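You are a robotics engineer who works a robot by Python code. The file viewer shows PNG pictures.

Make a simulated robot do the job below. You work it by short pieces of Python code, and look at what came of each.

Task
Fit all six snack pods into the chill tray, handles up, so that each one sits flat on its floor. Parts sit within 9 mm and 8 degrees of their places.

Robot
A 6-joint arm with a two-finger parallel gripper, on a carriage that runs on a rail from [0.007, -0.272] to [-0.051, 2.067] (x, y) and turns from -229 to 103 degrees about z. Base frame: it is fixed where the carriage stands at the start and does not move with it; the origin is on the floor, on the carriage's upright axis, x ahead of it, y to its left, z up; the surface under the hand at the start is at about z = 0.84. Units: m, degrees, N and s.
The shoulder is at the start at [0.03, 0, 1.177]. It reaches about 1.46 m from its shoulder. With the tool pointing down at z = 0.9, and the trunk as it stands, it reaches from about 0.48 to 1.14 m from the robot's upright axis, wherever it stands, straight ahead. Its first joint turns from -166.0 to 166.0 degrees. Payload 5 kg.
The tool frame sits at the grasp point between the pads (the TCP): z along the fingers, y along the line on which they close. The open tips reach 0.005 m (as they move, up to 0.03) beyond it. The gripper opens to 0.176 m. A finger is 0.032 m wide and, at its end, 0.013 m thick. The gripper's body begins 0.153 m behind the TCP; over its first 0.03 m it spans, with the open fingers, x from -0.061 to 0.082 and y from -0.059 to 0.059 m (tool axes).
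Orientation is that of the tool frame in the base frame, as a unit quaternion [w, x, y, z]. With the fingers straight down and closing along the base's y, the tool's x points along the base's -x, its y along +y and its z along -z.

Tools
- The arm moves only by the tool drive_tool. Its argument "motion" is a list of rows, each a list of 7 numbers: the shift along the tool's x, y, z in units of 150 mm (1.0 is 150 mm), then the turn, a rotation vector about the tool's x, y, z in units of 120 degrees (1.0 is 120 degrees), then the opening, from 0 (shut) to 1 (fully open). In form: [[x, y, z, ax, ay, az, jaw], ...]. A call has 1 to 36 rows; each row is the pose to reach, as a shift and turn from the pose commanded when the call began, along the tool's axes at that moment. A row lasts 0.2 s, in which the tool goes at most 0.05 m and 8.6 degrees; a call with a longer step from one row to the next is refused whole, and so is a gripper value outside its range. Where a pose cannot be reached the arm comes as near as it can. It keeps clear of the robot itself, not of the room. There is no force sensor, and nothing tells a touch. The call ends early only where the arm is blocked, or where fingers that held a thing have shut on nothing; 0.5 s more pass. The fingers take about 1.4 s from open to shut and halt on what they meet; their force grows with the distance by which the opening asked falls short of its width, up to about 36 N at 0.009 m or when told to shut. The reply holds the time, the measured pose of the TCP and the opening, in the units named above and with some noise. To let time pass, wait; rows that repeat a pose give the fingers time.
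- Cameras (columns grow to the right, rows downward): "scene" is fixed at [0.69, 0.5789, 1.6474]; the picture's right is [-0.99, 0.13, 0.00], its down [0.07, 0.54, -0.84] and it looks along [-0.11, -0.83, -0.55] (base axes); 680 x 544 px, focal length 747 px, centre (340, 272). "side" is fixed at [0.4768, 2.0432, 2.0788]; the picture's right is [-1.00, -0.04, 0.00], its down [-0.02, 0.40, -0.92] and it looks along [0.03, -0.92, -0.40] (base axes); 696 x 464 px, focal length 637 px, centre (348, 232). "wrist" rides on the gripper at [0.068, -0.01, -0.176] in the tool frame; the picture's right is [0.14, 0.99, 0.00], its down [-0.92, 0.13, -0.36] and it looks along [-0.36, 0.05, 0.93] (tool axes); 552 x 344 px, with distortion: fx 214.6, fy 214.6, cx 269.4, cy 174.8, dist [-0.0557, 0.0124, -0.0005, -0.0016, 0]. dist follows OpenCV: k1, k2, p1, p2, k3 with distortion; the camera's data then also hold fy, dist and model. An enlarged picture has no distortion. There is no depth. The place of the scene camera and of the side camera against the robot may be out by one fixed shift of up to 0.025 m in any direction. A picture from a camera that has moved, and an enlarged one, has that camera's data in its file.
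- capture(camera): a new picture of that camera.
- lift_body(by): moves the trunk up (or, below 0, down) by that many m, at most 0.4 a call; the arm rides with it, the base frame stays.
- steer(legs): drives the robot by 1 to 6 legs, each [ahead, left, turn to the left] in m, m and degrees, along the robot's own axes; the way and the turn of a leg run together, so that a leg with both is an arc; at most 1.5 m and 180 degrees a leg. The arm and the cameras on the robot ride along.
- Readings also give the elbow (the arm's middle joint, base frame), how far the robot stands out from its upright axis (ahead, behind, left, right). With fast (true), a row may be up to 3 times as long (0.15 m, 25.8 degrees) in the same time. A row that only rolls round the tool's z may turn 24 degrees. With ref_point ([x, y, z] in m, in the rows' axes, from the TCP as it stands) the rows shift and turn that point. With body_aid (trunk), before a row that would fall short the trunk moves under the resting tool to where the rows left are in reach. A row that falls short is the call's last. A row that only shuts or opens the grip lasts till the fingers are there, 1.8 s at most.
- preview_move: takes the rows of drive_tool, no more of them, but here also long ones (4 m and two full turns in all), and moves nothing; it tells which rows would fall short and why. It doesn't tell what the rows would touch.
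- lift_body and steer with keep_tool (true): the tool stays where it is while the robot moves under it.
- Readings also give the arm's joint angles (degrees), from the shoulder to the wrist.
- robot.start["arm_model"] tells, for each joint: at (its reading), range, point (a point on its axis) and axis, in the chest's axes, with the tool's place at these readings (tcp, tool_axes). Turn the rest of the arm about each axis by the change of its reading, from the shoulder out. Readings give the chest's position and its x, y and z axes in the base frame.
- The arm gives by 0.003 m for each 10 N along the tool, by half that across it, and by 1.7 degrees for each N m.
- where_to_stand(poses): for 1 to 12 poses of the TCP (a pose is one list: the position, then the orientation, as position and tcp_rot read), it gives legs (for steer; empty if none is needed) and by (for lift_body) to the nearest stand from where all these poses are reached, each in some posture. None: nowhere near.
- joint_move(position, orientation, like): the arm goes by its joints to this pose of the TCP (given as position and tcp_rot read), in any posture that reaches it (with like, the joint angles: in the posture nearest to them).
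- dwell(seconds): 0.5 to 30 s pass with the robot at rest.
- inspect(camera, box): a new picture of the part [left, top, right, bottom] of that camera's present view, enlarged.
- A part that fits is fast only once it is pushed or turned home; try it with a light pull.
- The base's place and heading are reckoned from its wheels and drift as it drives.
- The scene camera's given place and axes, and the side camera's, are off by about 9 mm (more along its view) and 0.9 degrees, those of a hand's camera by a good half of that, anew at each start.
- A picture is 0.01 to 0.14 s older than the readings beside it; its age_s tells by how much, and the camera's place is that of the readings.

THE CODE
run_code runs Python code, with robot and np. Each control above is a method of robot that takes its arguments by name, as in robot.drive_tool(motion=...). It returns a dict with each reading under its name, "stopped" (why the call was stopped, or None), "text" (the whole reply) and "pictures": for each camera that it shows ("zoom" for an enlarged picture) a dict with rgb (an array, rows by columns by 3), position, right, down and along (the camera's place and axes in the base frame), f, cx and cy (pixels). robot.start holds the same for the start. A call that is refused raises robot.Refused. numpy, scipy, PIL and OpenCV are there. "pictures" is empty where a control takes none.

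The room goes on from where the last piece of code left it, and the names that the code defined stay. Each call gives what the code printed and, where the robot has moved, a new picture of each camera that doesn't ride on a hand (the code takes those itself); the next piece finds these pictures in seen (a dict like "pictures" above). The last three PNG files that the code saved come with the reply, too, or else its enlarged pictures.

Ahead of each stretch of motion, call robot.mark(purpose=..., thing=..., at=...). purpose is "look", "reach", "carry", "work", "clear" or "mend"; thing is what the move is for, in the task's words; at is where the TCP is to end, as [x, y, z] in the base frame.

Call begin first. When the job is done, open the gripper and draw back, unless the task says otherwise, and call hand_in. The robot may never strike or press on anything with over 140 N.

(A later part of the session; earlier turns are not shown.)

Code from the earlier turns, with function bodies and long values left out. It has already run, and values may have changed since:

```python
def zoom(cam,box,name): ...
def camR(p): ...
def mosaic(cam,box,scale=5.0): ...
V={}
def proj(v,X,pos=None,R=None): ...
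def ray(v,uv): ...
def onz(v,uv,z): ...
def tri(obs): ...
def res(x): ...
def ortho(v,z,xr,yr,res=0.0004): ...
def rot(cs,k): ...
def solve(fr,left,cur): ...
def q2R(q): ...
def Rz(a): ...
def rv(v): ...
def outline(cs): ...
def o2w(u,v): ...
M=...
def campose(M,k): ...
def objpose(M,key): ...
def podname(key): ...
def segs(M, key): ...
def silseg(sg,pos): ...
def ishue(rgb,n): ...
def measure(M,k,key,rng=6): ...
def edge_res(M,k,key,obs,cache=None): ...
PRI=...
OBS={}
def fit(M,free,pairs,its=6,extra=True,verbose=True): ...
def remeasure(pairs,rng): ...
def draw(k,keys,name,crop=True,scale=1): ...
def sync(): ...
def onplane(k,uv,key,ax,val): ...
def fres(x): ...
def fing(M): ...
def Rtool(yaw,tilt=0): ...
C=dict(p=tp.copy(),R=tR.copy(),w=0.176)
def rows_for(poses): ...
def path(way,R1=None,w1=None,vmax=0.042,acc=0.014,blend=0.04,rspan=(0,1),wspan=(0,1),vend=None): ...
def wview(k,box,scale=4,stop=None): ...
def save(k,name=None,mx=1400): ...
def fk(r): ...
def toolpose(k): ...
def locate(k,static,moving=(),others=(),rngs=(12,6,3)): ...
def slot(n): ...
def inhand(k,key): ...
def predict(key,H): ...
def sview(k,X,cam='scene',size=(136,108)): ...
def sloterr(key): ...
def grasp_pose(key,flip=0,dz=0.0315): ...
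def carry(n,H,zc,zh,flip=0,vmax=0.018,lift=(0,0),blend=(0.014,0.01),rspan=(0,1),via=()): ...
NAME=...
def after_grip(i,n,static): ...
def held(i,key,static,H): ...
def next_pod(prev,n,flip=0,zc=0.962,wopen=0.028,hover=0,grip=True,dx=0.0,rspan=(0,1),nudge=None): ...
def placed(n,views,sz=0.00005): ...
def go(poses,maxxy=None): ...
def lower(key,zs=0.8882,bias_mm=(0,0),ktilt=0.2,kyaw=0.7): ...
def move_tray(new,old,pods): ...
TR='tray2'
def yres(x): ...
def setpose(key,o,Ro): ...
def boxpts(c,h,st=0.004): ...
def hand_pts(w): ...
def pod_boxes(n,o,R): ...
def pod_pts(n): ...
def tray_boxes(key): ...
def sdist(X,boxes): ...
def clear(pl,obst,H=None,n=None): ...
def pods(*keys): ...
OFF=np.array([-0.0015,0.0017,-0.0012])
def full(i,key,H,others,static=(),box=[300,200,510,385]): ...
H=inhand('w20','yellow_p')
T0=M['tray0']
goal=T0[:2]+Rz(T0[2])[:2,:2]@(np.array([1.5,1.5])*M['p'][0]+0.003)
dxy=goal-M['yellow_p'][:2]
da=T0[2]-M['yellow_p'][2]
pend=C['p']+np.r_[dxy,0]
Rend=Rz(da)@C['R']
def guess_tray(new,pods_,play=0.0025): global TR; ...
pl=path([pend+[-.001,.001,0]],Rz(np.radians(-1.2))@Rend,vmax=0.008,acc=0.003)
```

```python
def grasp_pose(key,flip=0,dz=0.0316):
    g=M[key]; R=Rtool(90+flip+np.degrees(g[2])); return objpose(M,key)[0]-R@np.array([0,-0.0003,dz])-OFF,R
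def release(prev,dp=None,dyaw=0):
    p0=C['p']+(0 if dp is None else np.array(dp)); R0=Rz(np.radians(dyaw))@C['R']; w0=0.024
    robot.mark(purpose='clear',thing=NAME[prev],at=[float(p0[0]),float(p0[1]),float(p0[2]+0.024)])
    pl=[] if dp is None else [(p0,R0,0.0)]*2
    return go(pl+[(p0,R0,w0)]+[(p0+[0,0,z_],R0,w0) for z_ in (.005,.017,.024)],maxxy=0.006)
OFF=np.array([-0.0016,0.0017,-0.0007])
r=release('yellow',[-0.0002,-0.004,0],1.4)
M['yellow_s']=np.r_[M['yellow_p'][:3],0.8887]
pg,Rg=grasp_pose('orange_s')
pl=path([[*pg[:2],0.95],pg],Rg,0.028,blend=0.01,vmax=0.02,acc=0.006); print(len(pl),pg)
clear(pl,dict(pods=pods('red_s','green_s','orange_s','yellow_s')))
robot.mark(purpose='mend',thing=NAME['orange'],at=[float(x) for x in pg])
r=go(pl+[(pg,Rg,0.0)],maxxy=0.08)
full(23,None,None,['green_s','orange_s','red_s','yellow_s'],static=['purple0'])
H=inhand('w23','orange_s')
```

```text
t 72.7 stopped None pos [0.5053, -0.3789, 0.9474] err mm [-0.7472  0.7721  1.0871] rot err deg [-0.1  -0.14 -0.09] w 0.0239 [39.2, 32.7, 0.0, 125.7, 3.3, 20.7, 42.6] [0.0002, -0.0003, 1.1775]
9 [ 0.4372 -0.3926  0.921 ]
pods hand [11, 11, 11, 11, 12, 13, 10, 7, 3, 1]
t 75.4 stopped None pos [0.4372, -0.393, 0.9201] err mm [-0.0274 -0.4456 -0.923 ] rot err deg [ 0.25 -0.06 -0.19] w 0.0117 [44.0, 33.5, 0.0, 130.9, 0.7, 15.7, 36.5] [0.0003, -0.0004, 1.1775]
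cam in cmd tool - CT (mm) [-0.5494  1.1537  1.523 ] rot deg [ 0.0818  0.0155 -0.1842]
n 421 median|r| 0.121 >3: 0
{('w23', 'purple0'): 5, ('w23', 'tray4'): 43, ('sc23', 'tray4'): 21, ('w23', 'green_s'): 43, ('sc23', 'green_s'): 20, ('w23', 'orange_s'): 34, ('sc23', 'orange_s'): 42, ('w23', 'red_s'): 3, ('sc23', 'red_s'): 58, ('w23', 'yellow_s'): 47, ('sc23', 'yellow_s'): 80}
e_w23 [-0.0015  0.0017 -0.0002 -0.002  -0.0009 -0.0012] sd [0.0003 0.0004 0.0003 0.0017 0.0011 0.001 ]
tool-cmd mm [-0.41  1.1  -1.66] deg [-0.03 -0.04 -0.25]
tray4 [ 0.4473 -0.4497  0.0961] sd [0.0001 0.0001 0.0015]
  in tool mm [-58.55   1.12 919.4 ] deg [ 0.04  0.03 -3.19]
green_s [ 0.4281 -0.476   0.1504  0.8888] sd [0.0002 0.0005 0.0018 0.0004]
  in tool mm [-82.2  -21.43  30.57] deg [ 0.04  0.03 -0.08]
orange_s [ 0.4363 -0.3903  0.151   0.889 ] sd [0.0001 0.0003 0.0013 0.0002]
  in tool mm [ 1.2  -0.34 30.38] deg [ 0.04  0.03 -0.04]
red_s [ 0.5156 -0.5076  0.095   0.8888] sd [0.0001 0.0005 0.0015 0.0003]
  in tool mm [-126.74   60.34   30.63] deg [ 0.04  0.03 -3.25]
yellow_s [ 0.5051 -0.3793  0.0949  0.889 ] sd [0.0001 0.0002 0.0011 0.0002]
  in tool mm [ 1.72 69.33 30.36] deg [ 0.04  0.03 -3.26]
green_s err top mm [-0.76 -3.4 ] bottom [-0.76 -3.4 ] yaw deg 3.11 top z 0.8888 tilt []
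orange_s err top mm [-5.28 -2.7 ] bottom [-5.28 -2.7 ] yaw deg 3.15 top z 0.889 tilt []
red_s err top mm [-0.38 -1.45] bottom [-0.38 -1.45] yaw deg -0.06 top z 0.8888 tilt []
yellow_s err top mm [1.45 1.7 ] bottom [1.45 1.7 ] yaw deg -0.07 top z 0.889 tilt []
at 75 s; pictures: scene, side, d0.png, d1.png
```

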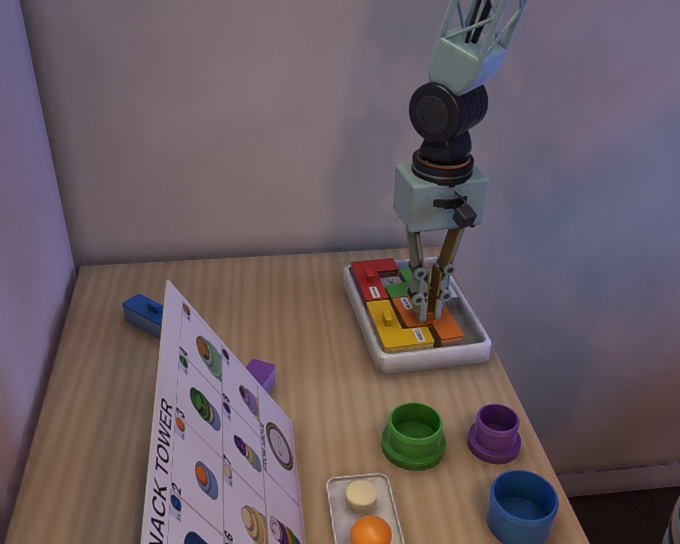

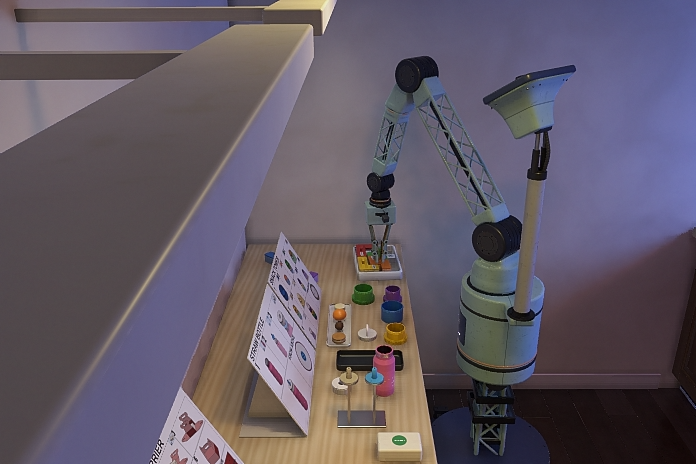

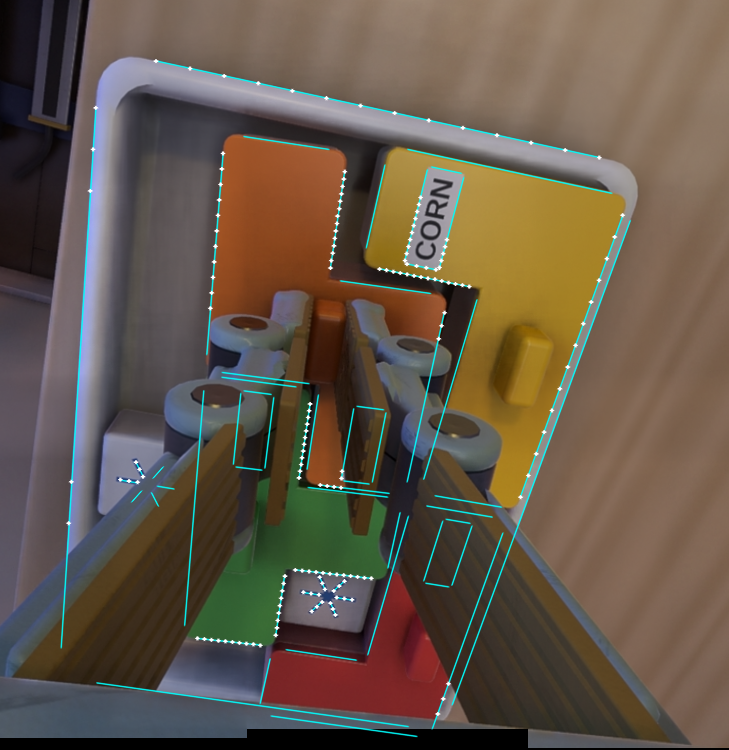

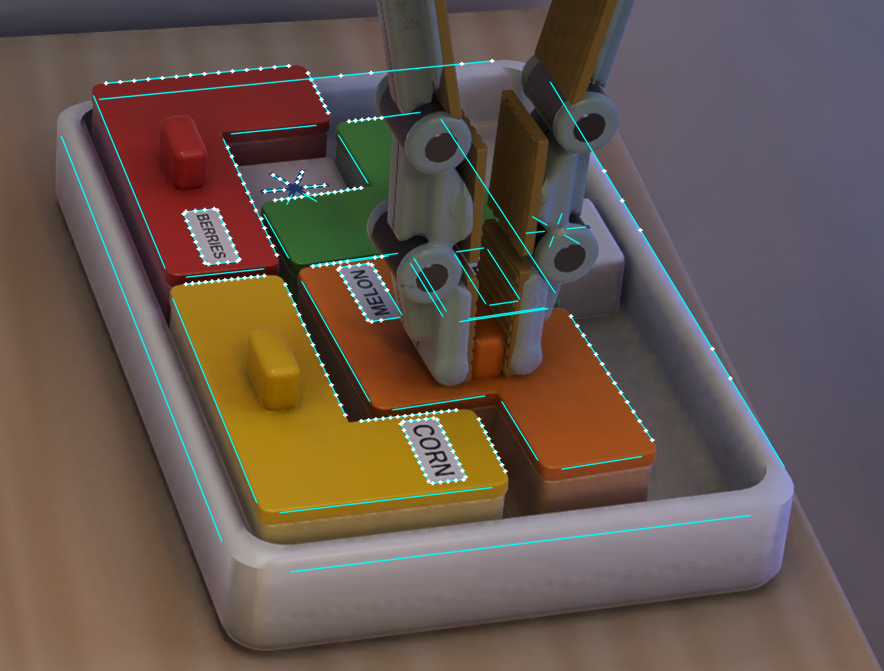

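```python
def square(key,bias_mm,lift=0.0008):
    top,bot,da=sloterr(key); e=Rz(M[TR][2])[:2,:2]@(top-np.array(bias_mm)/1000)
    pl=path([C['p']+np.r_[-e*.15,lift],C['p']+np.r_[-e,lift]],Rz(-da)@C['R'],vmax=0.003,acc=0.0015,blend=0.0005); print(len(pl),(pl[-1][0]-C['p'])*1000)
    return go(pl,maxxy=0.009)
r=square('orange_s',(1.2,0.2))
predict('tmp',H); M['orange_s']=M['tmp'][:4].copy()
full(24,None,None,['green_s','orange_s','red_s','yellow_s'],static=['purple0'])
```

```text
orange_s err top mm [-5.28 -2.7 ] bottom [-5.28 -2.7 ] yaw deg 3.15 top z 0.889 tilt []
5 [6.1747 3.5055 0.8   ]
t 76.7 stopped None pos [0.4425, -0.3874, 0.9198] err mm [-0.902   1.6489 -2.023 ] rot err deg [ 0.    0.   -0.04] w 0.0117 [43.2, 33.5, 0.0, 130.8, 0.1, 15.8, 41.0] [0.0003, -0.0003, 1.1775]
cam in cmd tool - CT (mm) [1.7754 0.3938 1.923 ] rot deg [-0.0718  0.1443 -0.161 ]
n 387 median|r| 0.141 >3: 0
{('w24', 'purple0'): 5, ('w24', 'tray4'): 28, ('sc24', 'tray4'): 23, ('w24', 'green_s'): 24, ('sc24', 'green_s'): 18, ('w24', 'orange_s'): 34, ('sc24', 'orange_s'): 34, ('w24', 'red_s'): 2, ('sc24', 'red_s'): 58, ('w24', 'yellow_s'): 56, ('sc24', 'yellow_s'): 80}
e_w24 [-0.0012  0.0004 -0.0005 -0.0018 -0.0032  0.0006] sd [0.0004 0.0006 0.0005 0.0018 0.0015 0.0011]
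tool-cmd mm [-1.04  1.6  -2.19] deg [-0.17 -0.04 -0.13]
tray4 [ 0.4474 -0.4497  0.0952] sd [0.0001 0.0001 0.0016]
  in tool mm [-59.61  -1.47 919.82] deg [ 0.18  0.02 -0.21]
green_s [ 0.4279 -0.4763  0.1508  0.8886] sd [0.0002 0.0005 0.0038 0.0003]
  in tool mm [-86.88 -23.14  31.28] deg [0.18 0.02 2.97]
orange_s [ 0.442  -0.3863  0.0965  0.8896] sd [0.0001 0.0004 0.0013 0.0003]
  in tool mm [ 1.28 -0.3  30.06] deg [ 0.18  0.02 -0.13]
red_s [ 0.5156 -0.5078  0.0948  0.8887] sd [0.0001 0.0006 0.0015 0.0004]
  in tool mm [-126.9    61.     31.31] deg [ 0.18  0.02 -0.23]
yellow_s [ 0.505  -0.3797  0.0951  0.8887] sd [0.0001 0.0004 0.0011 0.0003]
  in tool mm [ 1.61 63.1  30.95] deg [ 0.18  0.02 -0.21]
green_s err top mm [-0.95 -3.68] bottom [-0.95 -3.68] yaw deg 3.19 top z 0.8886 tilt []
orange_s err top mm [0.63 0.83] bottom [0.63 0.83] yaw deg 0.08 top z 0.8896 tilt []
red_s err top mm [-0.4  -1.52] bottom [-0.4  -1.52] yaw deg -0.02 top z 0.8887 tilt []
yellow_s err top mm [1.22 1.38] bottom [1.22 1.38] yaw deg -0.0 top z 0.8887 tilt []
at 77 s; pictures: scene, side, d0.png, d1.png
```

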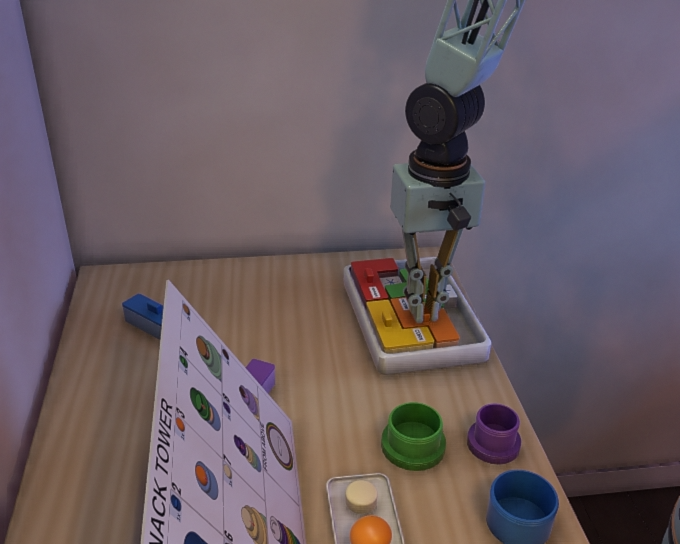

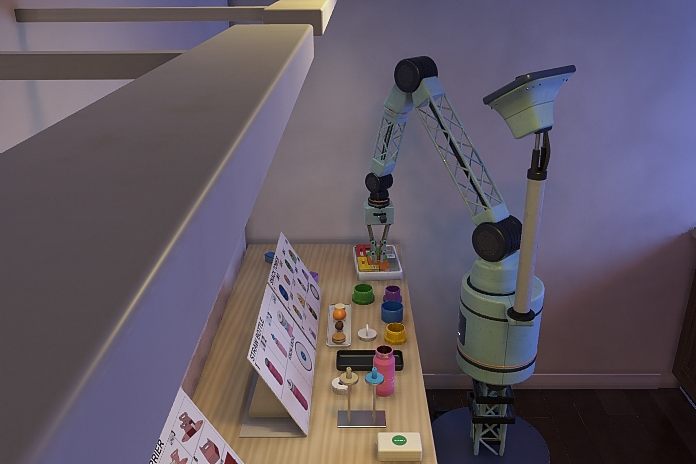

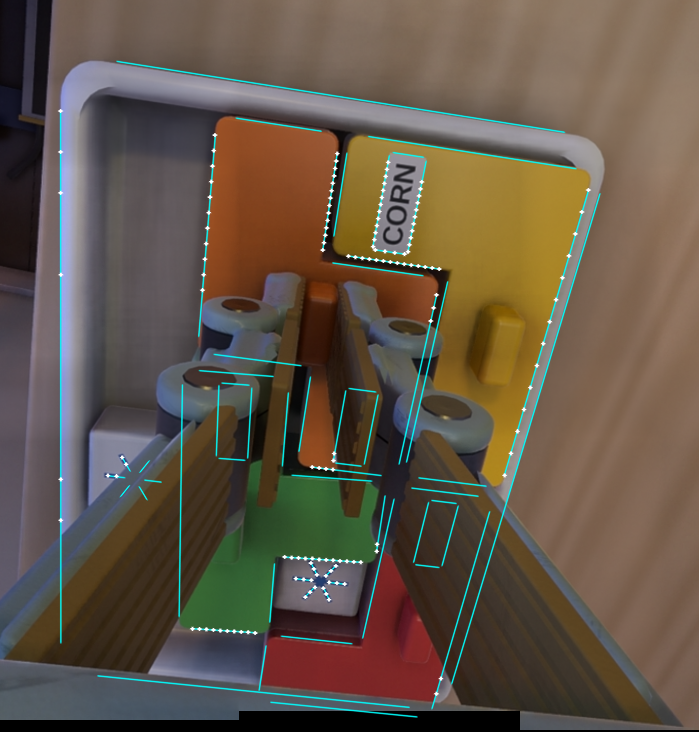

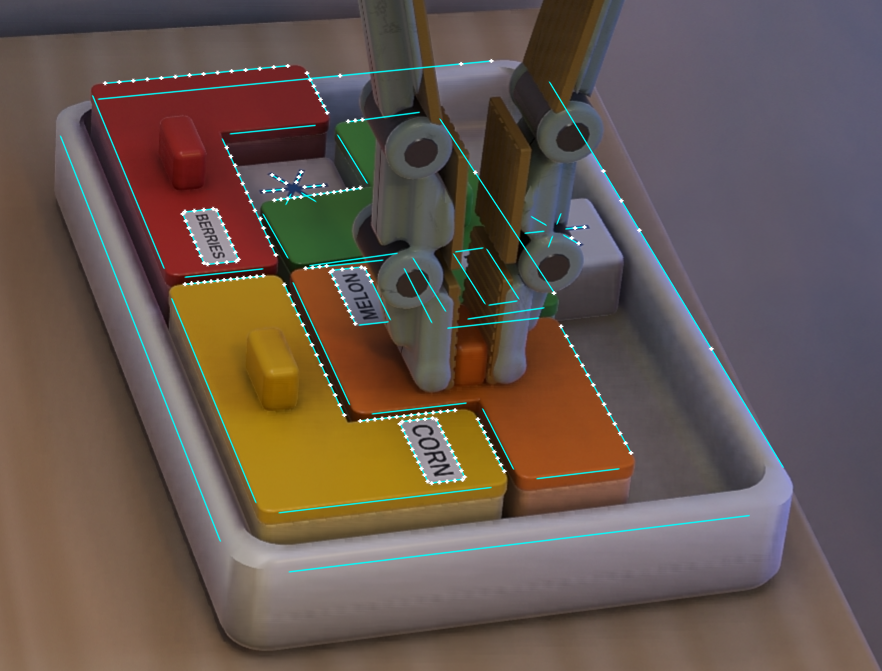

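```python
OFF=np.array([-0.0012,0.0017,-0.0012])
r=release('orange')
pg,Rg=grasp_pose('green_s',dz=0.0318)
pl=path([[*pg[:2],0.95],pg],Rg,0.028,blend=0.01,vmax=0.02,acc=0.006); print(len(pl),pg)
clear(pl,dict(pods=pods('red_s','green_s','orange_s','yellow_s')))
robot.mark(purpose='mend',thing=NAME['green'],at=[float(x) for x in pg])
r=go(pl+[(pg,Rg,0.0)],maxxy=0.10)
M['orange_s'][3]=0.8887
full(25,None,None,['green_s','orange_s','red_s','yellow_s'])
H=inhand('w25','green_s')
```

```text
t 78.1 stopped None pos [0.4438, -0.3884, 0.9472] err mm [0.398  0.6489 1.377 ] rot err deg [ 0.    0.   -0.04] w 0.024 [43.2, 31.1, 0.0, 130.2, 0.0, 18.7, 41.1] [0.0003, -0.0004, 1.1775]
10 [ 0.4294 -0.4779  0.9216]
pods hand [10, 10, 9, 9, 16, 12, 13, 11, 7, 4, 1]
t 81.1 stopped None pos [0.4301, -0.4771, 0.9219] err mm [0.6751 0.841  0.2903] rot err deg [-0.16 -0.01 -0.2 ] w 0.0122 [50.1, 35.7, 0.0, 123.8, -0.2, 20.5, 31.6] [0.0003, -0.0004, 1.1775]
cam in cmd tool - CT (mm) [ 1.3933 -0.4204  1.0097] rot deg [-0.1521  0.1399 -0.1422]
n 613 median|r| 0.147 >3: 0
{('w25', 'tray4'): 31, ('sc25', 'tray4'): 37, ('w25', 'green_s'): 80, ('sc25', 'green_s'): 49, ('w25', 'orange_s'): 77, ('sc25', 'orange_s'): 71, ('w25', 'red_s'): 50, ('sc25', 'red_s'): 58, ('w25', 'yellow_s'): 55, ('sc25', 'yellow_s'): 80}
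e_w25 [ 0.0005  0.0012 -0.0004 -0.0019 -0.     -0.0009] sd [0.0004 0.0003 0.0002 0.0012 0.0019 0.0007]
tool-cmd mm [-0.77  1.61 -1.16] deg [-0.26  0.14 -0.19]
tray4 [ 0.4474 -0.4497  0.0957] sd [0.0001 0.0001 0.0013]
  in tool mm [ 27.38  25.24 920.27] deg [ 0.24 -0.17 -2.96]
green_s [ 0.4283 -0.4758  0.1462  0.8889] sd [0.0001 0.0002 0.0017 0.0001]
  in tool mm [ 0.74 -0.21 31.51] deg [ 0.24 -0.18 -0.07]
orange_s [ 0.442  -0.386   0.0968  0.889 ] sd [0.0001 0.0002 0.0009 0.0001]
  in tool mm [87.49 26.57 31.01] deg [ 0.24 -0.17 -2.9 ]
red_s [ 0.5157 -0.5076  0.0944  0.8889] sd [0.0001 0.0002 0.0013 0.0001]
  in tool mm [-43.58  81.56  31.49] deg [ 0.24 -0.17 -3.04]
yellow_s [ 0.5051 -0.3795  0.0954  0.8889] sd [0.0001 0.0001 0.001  0.0001]
  in tool mm [84.72 89.93 30.93] deg [ 0.24 -0.17 -2.98]
green_s err top mm [-0.57 -3.2 ] bottom [-0.57 -3.2 ] yaw deg 2.9 top z 0.8889 tilt []
orange_s err top mm [0.76 1.07] bottom [0.76 1.07] yaw deg 0.06 top z 0.889 tilt []
red_s err top mm [-0.35 -1.36] bottom [-0.35 -1.36] yaw deg -0.08 top z 0.8889 tilt []
yellow_s err top mm [1.37 1.59] bottom [1.37 1.59] yaw deg -0.02 top z 0.8889 tilt []
at 81 s; pictures: scene, side, d0.png, d1.png
```

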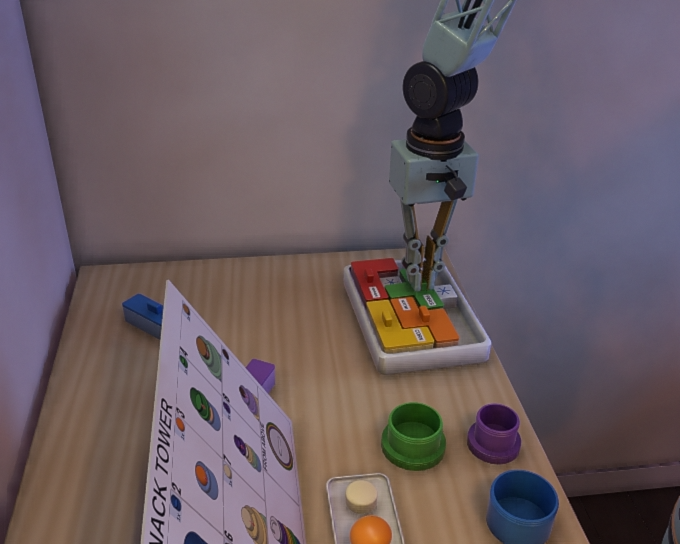

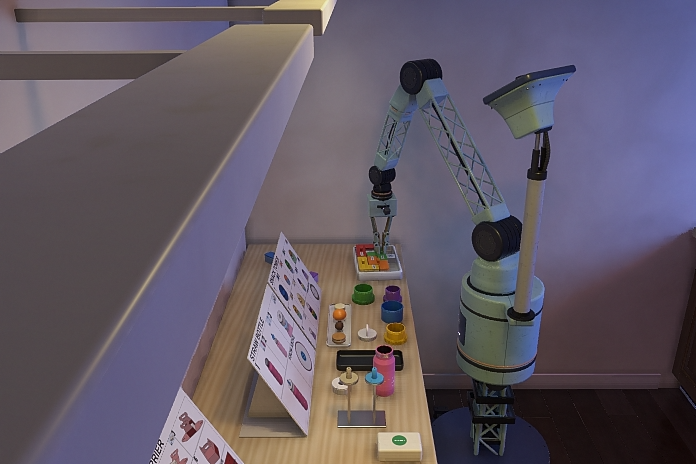

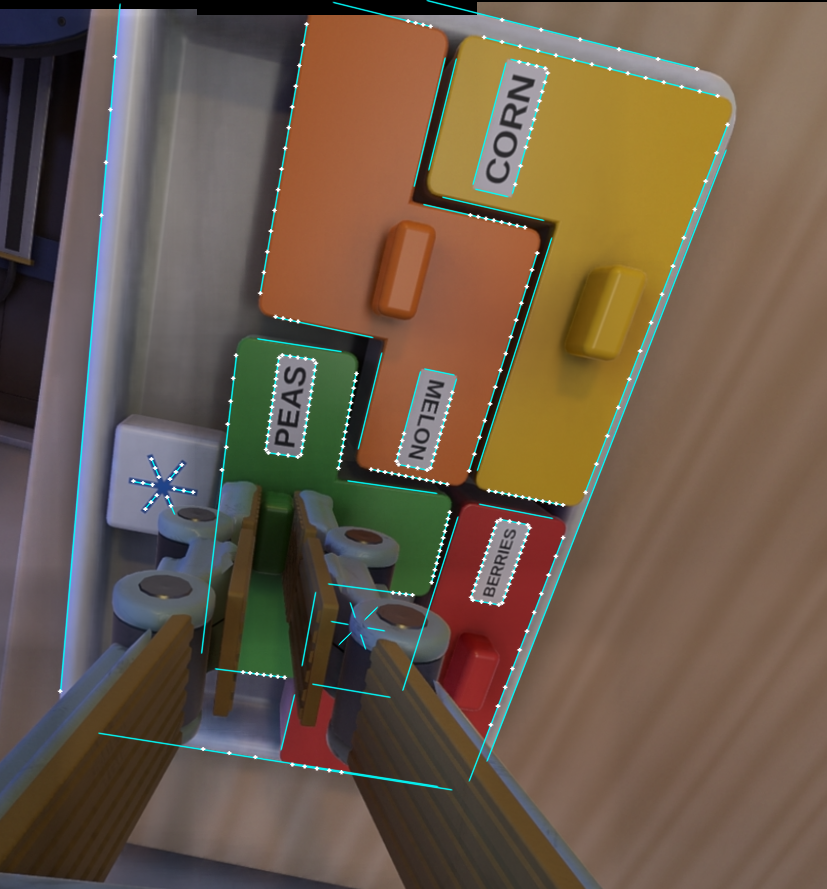

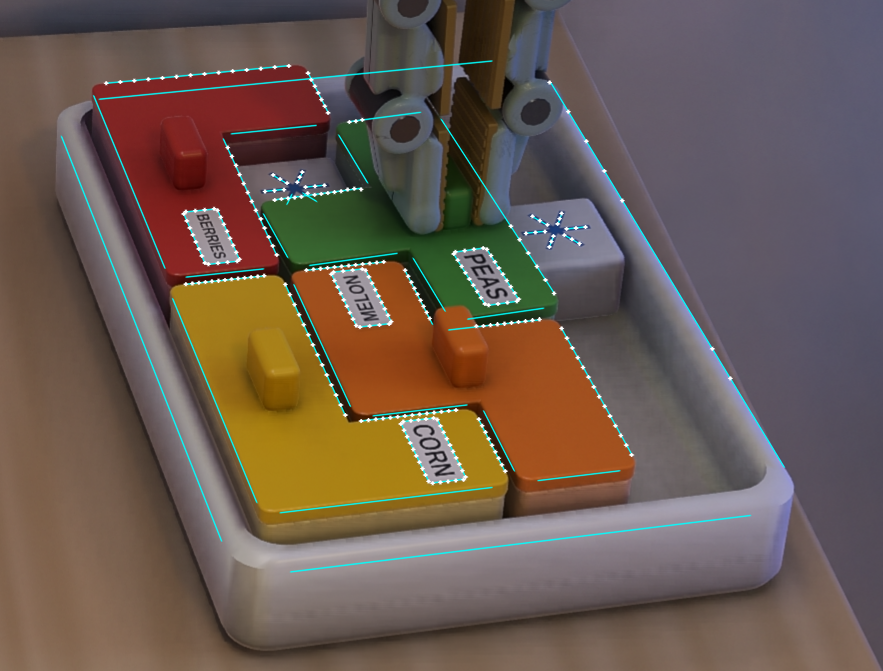

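```python
r=square('green_s',(0.9,0.8),lift=0.0006)
predict('tmp',H); M['green_s']=M['tmp'][:4].copy()
full(26,None,None,['green_s','orange_s','red_s','yellow_s'])
```

```text
green_s err top mm [-0.57 -3.2 ] bottom [-0.57 -3.2 ] yaw deg 2.9 top z 0.8889 tilt []
4 [1.0805 4.1253 0.6   ]
t 82.2 stopped None pos [0.4301, -0.474, 0.9219] err mm [-0.4053 -0.1843 -0.3097] rot err deg [-0.25  0.07 -0.07] w 0.0122 [49.8, 35.5, 0.0, 124.2, -0.3, 20.2, 34.8] [0.0003, -0.0004, 1.1775]
cam in cmd tool - CT (mm) [ 0.3014 -0.4236  2.8097] rot deg [-0.1719  0.1737 -0.0731]
n 608 median|r| 0.132 >3: 0
{('w26', 'tray4'): 29, ('sc26', 'tray4'): 38, ('w26', 'green_s'): 80, ('sc26', 'green_s'): 49, ('w26', 'orange_s'): 81, ('sc26', 'orange_s'): 71, ('w26', 'red_s'): 51, ('sc26', 'red_s'): 58, ('w26', 'yellow_s'): 46, ('sc26', 'yellow_s'): 80}
e_w26 [ 0.      0.0019  0.0006 -0.0033 -0.0004 -0.0006] sd [0.0005 0.0003 0.0002 0.0011 0.002  0.0007]
tool-cmd mm [-1.    0.97 -1.77] deg [-0.36  0.15 -0.11]
tray4 [ 0.4474 -0.4497  0.0955] sd [0.0001 0.0001 0.0012]
  in tool mm [ 26.83  23.07 920.22] deg [ 0.35 -0.19 -0.16]
green_s [ 0.4291 -0.4723  0.0989  0.8889] sd [0.0001 0.0002 0.0015 0.0001]
  in tool mm [ 0.73 -0.21 31.51] deg [ 0.34 -0.19  0.03]
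orange_s [ 0.442  -0.386   0.0968  0.889 ] sd [0.0001 0.0002 0.0009 0.0001]
  in tool mm [85.34 21.09 30.86] deg [ 0.35 -0.19 -0.09]
red_s [ 0.5157 -0.5076  0.0944  0.8889] sd [0.0001 0.0002 0.0012 0.0001]
  in tool mm [-42.87  82.43  31.54] deg [ 0.35 -0.19 -0.23]
yellow_s [ 0.5051 -0.3795  0.0951  0.8889] sd [0.0001 0.0002 0.001  0.0001]
  in tool mm [85.69 84.49 30.74] deg [ 0.35 -0.19 -0.19]
green_s err top mm [0.63 0.13] bottom [0.63 0.13] yaw deg 0.19 top z 0.8889 tilt []
orange_s err top mm [0.75 1.06] bottom [0.75 1.06] yaw deg 0.07 top z 0.889 tilt []
red_s err top mm [-0.35 -1.36] bottom [-0.35 -1.36] yaw deg -0.06 top z 0.8889 tilt []
yellow_s err top mm [1.35 1.6 ] bottom [1.35 1.6 ] yaw deg -0.02 top z 0.8889 tilt []
at 82 s; pictures: scene, side, d0.png, d1.png
```

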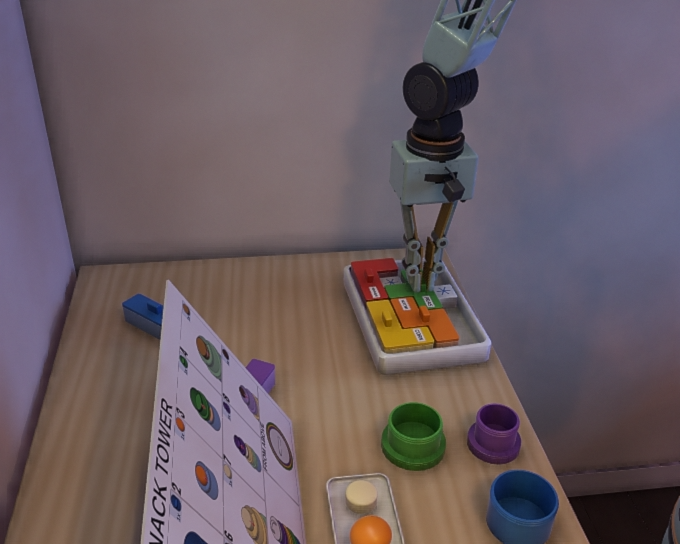

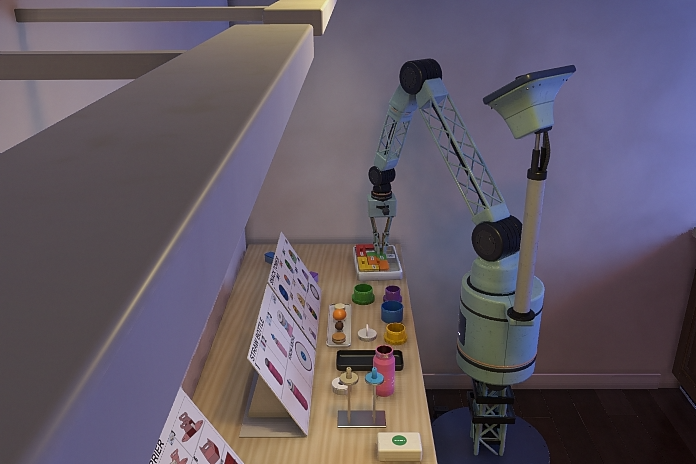

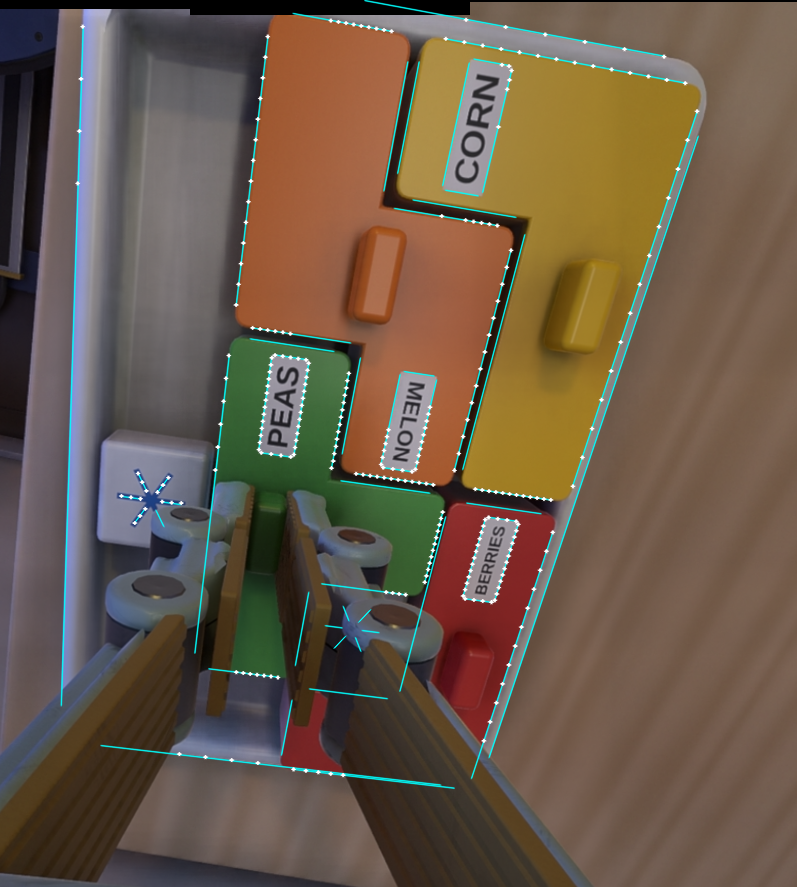

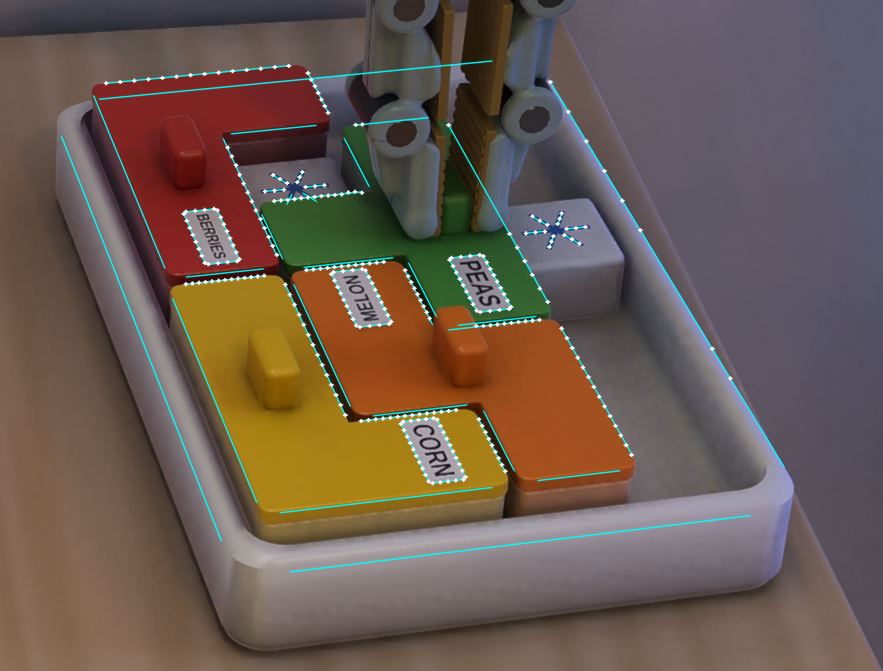

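```python
sync()
pf=tri(dict(w14=(833/.9511,312/.9511),sc=(930,985),sd=(398,392))); pt_=tri(dict(sc=(316,274),sd=(158,40)))
o_,d1=ray(V['w14'],(833/.9511,312/.9511)); _,d2=ray(V['w14'],(1395/.9511,387/.9511)); nn=np.cross(d1,d2); o2,d3=ray(V['sc'],(316,274)); pt2=o2+d3*((o_-o2)@nn)/(d3@nn)
print(pf,pt_,pt2,onz(V['w0'],(812,1128),.84),onz(V['w14'],(891/.9511,5/.9511),pf[2]))
u=(pt2-pf); L=np.linalg.norm(u); u/=L; yv=np.array([-0.025,1,0]); yv-=u*(yv@u); yv/=np.linalg.norm(yv); nv=np.cross(u,yv)
POSTER=[((pf+pt2)/2+yv*0.2-nv*0.002,np.stack([u,yv,nv],1),np.array([L/2,0.2,0.002]))]
OFF=np.array([-0.002,0.0015,-0.0014])
r=release('green')
pg,Rg=grasp_pose('blue0',dz=0.0322)
d=pg-C['p']; d[2]=0; d/=np.linalg.norm(d)
pl=path([np.r_[C['p'][:2],0.962]+d*0.02,[*pg[:2],0.962],pg],Rg,0.028,blend=[0.012,0.022],vmax=0.036,acc=0.010,rspan=(0,.85)); print(len(pl),pg)
clear(pl,dict(pods=pods('red_s','green_s','orange_s','yellow_s','blue0','purple0'),poster=POSTER))
robot.mark(purpose='reach',thing=NAME['blue'],at=[float(x) for x in pg])
r=go(pl+[(pg,Rg,0.0)],maxxy=0.47)
wview('w27',[40,0,500,290],3); M['blue_g']=M['blue0'].copy(); V['sc27']=mosaic('scene',[100,245,236,353],5)
M['e_w27'][:]=[-.0005,.002,0,-.001,-.001,-.001]
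locate('w27',['purple0'],['blue_g'],['sc27']); H=inhand('w27','blue_g'); draw('w27',['purple0','blue_g'],'d0.png'); save('sc27')
```

```text
[ 0.6709 -0.2164  0.8425] [ 0.8198 -0.2132  1.1007] [ 0.8196 -0.2122  1.1013] [ 0.8617 -0.2111  0.84  ] [ 0.6676 -0.1212  0.8425]
t 83.8 stopped None pos [0.4305, -0.4728, 0.9449] err mm [-0.0053  1.0157 -1.3097] rot err deg [-0.25  0.07 -0.07] w 0.0244 [49.7, 33.5, 0.0, 123.8, -0.4, 22.6, 34.9] [0.0003, -0.0004, 1.1775]
20 [ 0.886  -0.4637  0.9086]
pods hand [10, 12, 21, 26, 28, 25, 30, 48, 69, 93, 119, 107, 84, 66, 56, 42, 39, 30, 9, 6, 1]
poster hand [327, 325, 320, 307, 289, 273, 258, 244, 233, 224, 215, 203, 193, 186, 182, 181, 184, 182, 181, 181, 181]
t 88.9 stopped None pos [0.8871, -0.463, 0.908] err mm [ 1.0575  0.6667 -0.5792] rot err deg [ 0.23  0.28 -0.31] w 0.012 [28.4, 57.6, 0.0, 69.4, 0.1, 53.2, 13.9] [0.0003, -0.0004, 1.1775]
cam in cmd tool - CT (mm) [0.6081 1.5521 2.6792] rot deg [ 0.0424  0.2321 -0.2797]
n 73 median|r| 0.133 >3: 0
{('w27', 'purple0'): 0, ('w27', 'blue_g'): 56, ('sc27', 'blue_g'): 8}
e_w27 [-0.0018  0.0015  0.0004 -0.0012 -0.0043  0.0002] sd [0.0021 0.0022 0.0008 0.0075 0.0072 0.0092]
tool-cmd mm [-1.3   2.66 -2.23] deg [-0.03 -0.01 -0.27]
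blue_g [ 0.8848 -0.4615  0.8351] sd [0.0023 0.0026 0.0098]
  in tool mm [-0.38 -0.35 31.37] deg [ 0.03 -0.01  0.26]
sc27 scale 1
at 89 s; pictures: scene, side, d0.png, sc27.png
```

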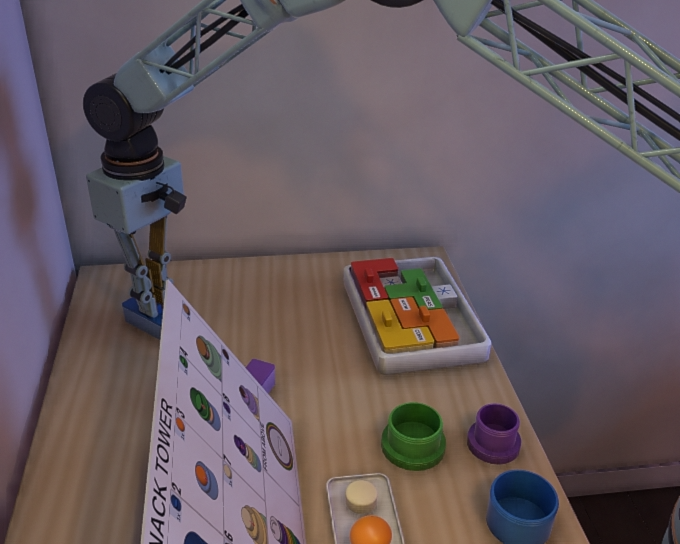

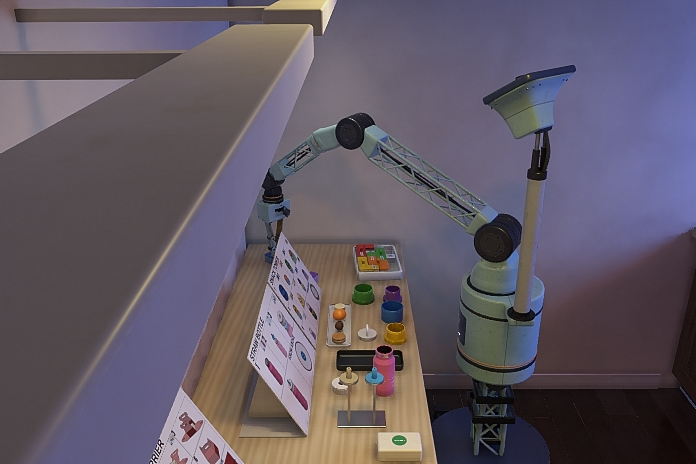

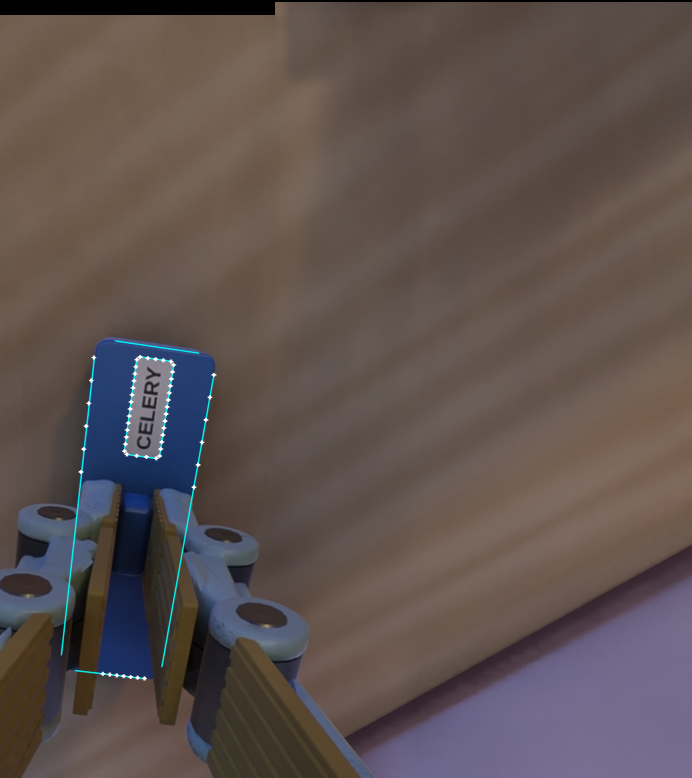

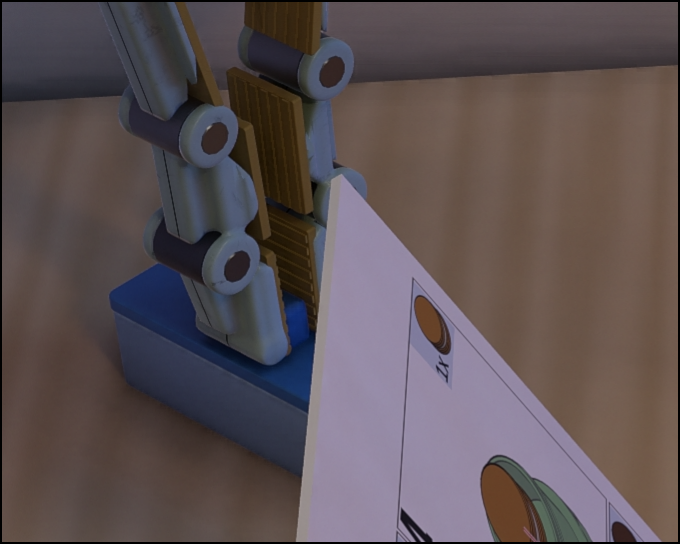

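```python
def minclear(pl,bx,H=None,n=None):
    out=[]
    for p,R,w in pl:
        d=sdist(hand_pts(max(w,0.012))@R.T+p+OFF,bx)
        if H: d=min(d,sdist((pod_pts(n)@H[1].T+H[0])@R.T+p+OFF,bx))
        out.append(d)
    return np.array(out)
OFF=np.array([-0.0013,0.0016,-0.0011])
c,a=slot('blue'); Rg=Rtool(90+np.degrees(a)-0.1); ph=np.r_[c,0.8925+0.037]-Rg@H[0]-OFF
pl=path([[*C['p'][:2],0.992],[*ph[:2],0.992],ph],Rg,blend=[0.035,0.014],vmax=0.022,acc=0.0075,rspan=(0.08,0.7)); print(len(pl),ph)
mc=minclear(pl,pods('red_s','green_s','orange_s','yellow_s','purple0')+POSTER+tray_boxes(TR),H,'blue'); print((mc*1000).round())
pv=robot.preview_move(motion=rows_for(pl))['text']; print(pv)
assert mc.min()>0.003 and mc[:-3].min()>0.012 and 'every row' in pv
robot.mark(purpose='carry',thing=NAME['blue'],at=[float(ph[0]),float(ph[1]),0.921])
r=go(pl,maxxy=0.53)
if not r['stopped']: full(28,'blue_h',H,['green_s','orange_s','red_s','yellow_s'])
```

```text
31 [ 0.3805 -0.3943  0.962 ]
[121. 121. 121. 122. 122. 114. 104.  97.  93.  82.  74.  71.  72.  77.  82.  84.  69.  55.  42.  27.  18.  18.  18.  18.  18.  18.  18.  21.  18.   8.   4.]
every row is in reach
t 95.5 stopped None pos [0.381, -0.3943, 0.9611] err mm [ 0.5238  0.0497 -0.8662] rot err deg [-0.25  0.23  0.14] w 0.012 [48.2, 28.0, 0.0, 134.7, -0.7, 17.3, 36.9] [0.0003, -0.0004, 1.1775]
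cam in cmd tool - CT (mm) [1.2186 0.7647 0.9662] rot deg [-0.2418  0.3294  0.1685]
n 585 median|r| 0.114 >3: 0
{('w28', 'tray4'): 10, ('sc28', 'tray4'): 20, ('w28', 'green_s'): 19, ('sc28', 'green_s'): 66, ('w28', 'orange_s'): 34, ('sc28', 'orange_s'): 71, ('w28', 'red_s'): 36, ('sc28', 'red_s'): 58, ('w28', 'yellow_s'): 69, ('sc28', 'yellow_s'): 80, ('w28', 'blue_h'): 52, ('sc28', 'blue_h'): 39}
e_w28 [-0.0004  0.001  -0.0013 -0.0016 -0.0031 -0.0015] sd [0.0005 0.0008 0.0006 0.0016 0.0017 0.0014]
tool-cmd mm [-0.15  1.26 -1.88] deg [-0.33  0.15  0.08]
tray4 [ 0.4479 -0.4495  0.0884] sd [0.0003 0.0002 0.0042]
  in tool mm [-57.27  64.97 960.21] deg [ 0.32 -0.18 -0.39]
green_s [ 0.429  -0.4722  0.0984  0.8886] sd [0.0002 0.0006 0.0016 0.0004]
  in tool mm [-83.02  41.11  71.85] deg [ 0.32 -0.18  0.19]
orange_s [ 0.4419 -0.3865  0.0975  0.8887] sd [0.0002 0.0006 0.0013 0.0004]
  in tool mm [ 1.06 62.12 71.21] deg [ 0.32 -0.18  0.13]
red_s [ 0.5156 -0.5081  0.0945  0.8885] sd [0.0001 0.0007 0.0014 0.0004]
  in tool mm [-126.97  123.91   71.86] deg [ 0.32 -0.18 -0.04]
yellow_s [ 0.505  -0.3799  0.0949  0.8886] sd [0.0002 0.0006 0.0012 0.0005]
  in tool mm [  1.69 125.55  71.09] deg [ 0.32 -0.18 -0.02]
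blue_h [ 0.38   -0.3937  0.0984  0.9286 -0.0067  0.0039] sd [0.0003 0.0006 0.0036 0.0005 0.0025 0.0081]
  in tool mm [-0.4  -0.29 31.47] deg [-0.04  0.08  0.19]
green_s err top mm [ 0.04 -0.02] bottom [ 0.04 -0.02] yaw deg 0.58 top z 0.8886 tilt []
orange_s err top mm [-0.45  0.46] bottom [-0.45  0.46] yaw deg 0.52 top z 0.8887 tilt []
red_s err top mm [-0.61 -1.53] bottom [-0.61 -1.53] yaw deg 0.35 top z 0.8885 tilt []
yellow_s err top mm [0.17 1.52] bottom [0.17 1.52] yaw deg 0.37 top z 0.8886 tilt []
blue_h err top mm [ 0.08 -1.2 ] bottom [-0.09 -1.43] yaw deg 0.57 top z 0.9286 tilt [-0.38  0.22]
at 95 s; pictures: scene, side, d0.png, d1.png
```

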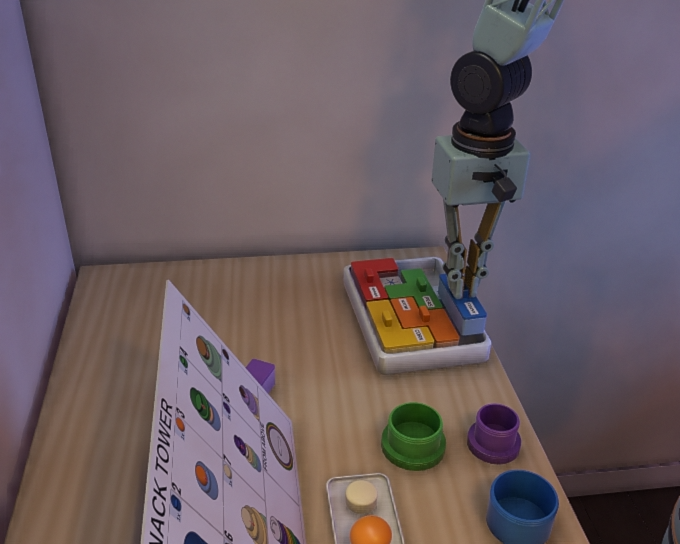

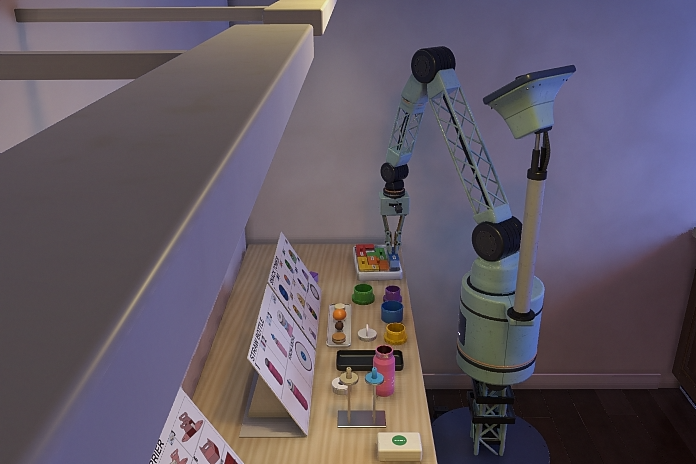

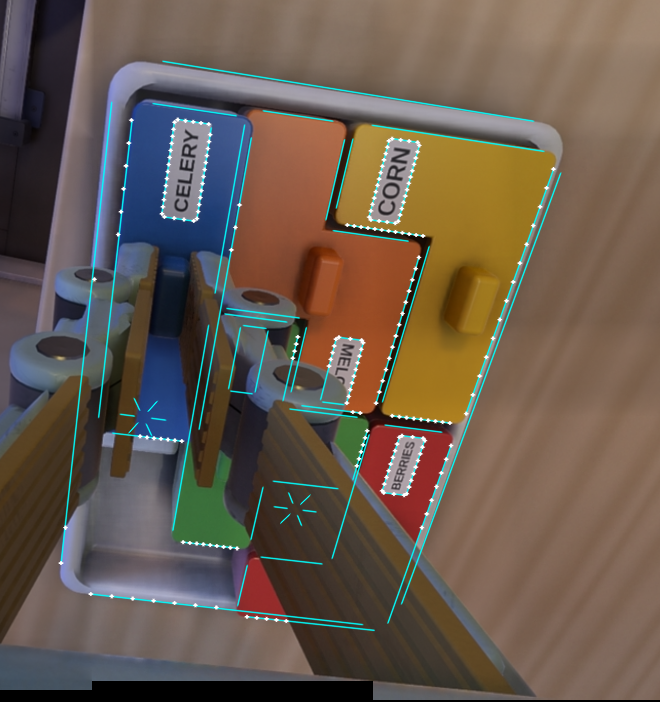

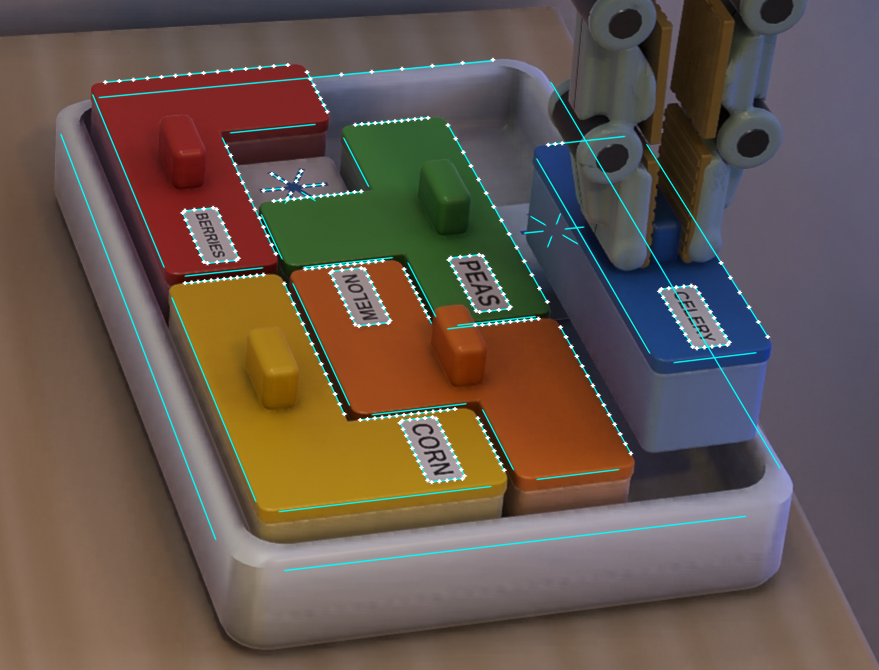

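```python
ST=['green_s','orange_s','red_s','yellow_s']
Pq=[(k,key) for k in('w26','sc26') for key in [TR]+ST]
for key in [TR]+ST: PRI[key]=(M[key].copy(),np.array([.01,.01,.1,.01])[:len(M[key])])
fit(M,[TR]+ST+['e_w26'],Pq+[('sc28',k_) for k_ in ST]+[('sc25',TR),('w25',TR)],extra=False); print(M[TR])
locate('w28',ST,['blue_h'],['sc28'],rngs=(4,3))
for k_ in ST+['blue_h']: sloterr(k_)
```

```text
n 951 median|r| 0.169 >3: 0
[ 0.4474 -0.4497  0.0956]
n 259 median|r| 0.106 >3: 0
{('w28', 'green_s'): 17, ('w28', 'orange_s'): 34, ('w28', 'red_s'): 36, ('w28', 'yellow_s'): 69, ('w28', 'blue_h'): 52, ('sc28', 'blue_h'): 39}
e_w28 [-0.0001  0.0014 -0.0008 -0.0016 -0.0019 -0.0017] sd [0.0004 0.0005 0.0004 0.0016 0.0015 0.0009]
tool-cmd mm [-0.01  1.62 -1.45] deg [-0.33  0.22  0.07]
blue_h [ 0.3801 -0.3934  0.0985  0.9289 -0.007   0.0039] sd [0.0002 0.0002 0.0035 0.0002 0.0025 0.0081]
  in tool mm [-0.44 -0.27 31.65] deg [-0.07  0.01  0.2 ]
green_s err top mm [0.54 0.07] bottom [0.54 0.07] yaw deg 0.18 top z 0.8887 tilt []
orange_s err top mm [0.71 0.96] bottom [0.71 0.96] yaw deg 0.08 top z 0.8889 tilt []
red_s err top mm [-0.42 -1.5 ] bottom [-0.42 -1.5 ] yaw deg -0.07 top z 0.8887 tilt []
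yellow_s err top mm [1.33 1.52] bottom [1.33 1.52] yaw deg -0.04 top z 0.8888 tilt []
blue_h err top mm [ 1.24 -0.31] bottom [ 1.08 -0.56] yaw deg 0.17 top z 0.9289 tilt [-0.4   0.22]
at 95 s; pictures: none, as the robot has not moved
```

```python
H=inhand('w28','blue_h')
r=lower('blue_h',zs=0.8883,bias_mm=(0.9,-0.5))
def held(i,key,static,H):
    k='w%d'%i; ks='sc%d'%i; wview(k,[60,0,520,290],3); V[ks]=mosaic('scene',[310,205,510,385],5)
    M['e_'+k][:]=[-.0005,.0015,0,-.001,-.001,-.001]
    locate(k,static,rngs=(16,10,6,3))
    t,R=toolpose(k); setpose(key,t+R@H[0],R@H[1]); print('by hand pose:',end=' '); sloterr(key)
    PRI[key]=(M[key].copy(),np.array([.001,.001,.01,.001,.006,.006])); Pm=[(k,key),(ks,key)]
    for rng in (10,5,3): remeasure(Pm,rng); sd=fit(M,[key],Pm,extra=False,verbose=rng==3)
    print({p:sum(len(q) for _,q in OBS[p]) for p in Pm},sd[key]); sloterr(key)
    draw(k,static+[key],'d0.png'); draw(ks,static+[key],'d1.png')
held(29,'blue_p',[TR]+ST,H)
```

```text
blue_h err top mm [ 1.24 -0.31] bottom [ 1.08 -0.56] yaw deg 0.17 top z 0.9289 tilt [-0.4   0.22]
t 97.5 stopped None pos [0.3809, -0.3935, 0.9216] err mm [0.7142 1.0086 0.2078] rot err deg [ 0.08  0.05 -0.23] w 0.012 [48.3, 32.1, 0.0, 135.6, 0.2, 12.4, 36.3] [0.0002, -0.0004, 1.1776]
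cam in cmd tool - CT (mm) [1.1464 1.2473 1.1758] rot deg [-0.1342  0.1029 -0.1808]
n 211 median|r| 0.117 >3: 0
{('w29', 'tray4'): 12, ('w29', 'green_s'): 15, ('w29', 'orange_s'): 71, ('w29', 'red_s'): 31, ('w29', 'yellow_s'): 76}
e_w29 [ 0.0001  0.0009  0.0004  0.0006  0.0029 -0.0017] sd [0.0003 0.0004 0.0004 0.0016 0.0015 0.0008]
tool-cmd mm [ 0.04  1.77 -0.79] deg [-0.1   0.27 -0.28]
by hand pose: blue_p err top mm [ 1.02 -0.13] bottom [ 0.87 -0.17] yaw deg -0.3 top z 0.889 tilt [-0.09  0.23]
n 92 median|r| 0.109 >3: 0
{('w29', 'blue_p'): 48, ('sc29', 'blue_p'): 38} [0.0001 0.0001 0.0033 0.0001 0.0019 0.0048]
blue_p err top mm [ 1.08 -0.18] bottom [ 0.98 -0.25] yaw deg -0.3 top z 0.8888 tilt [-0.13  0.14]
at 97 s; pictures: scene, side, d0.png, d1.png
```

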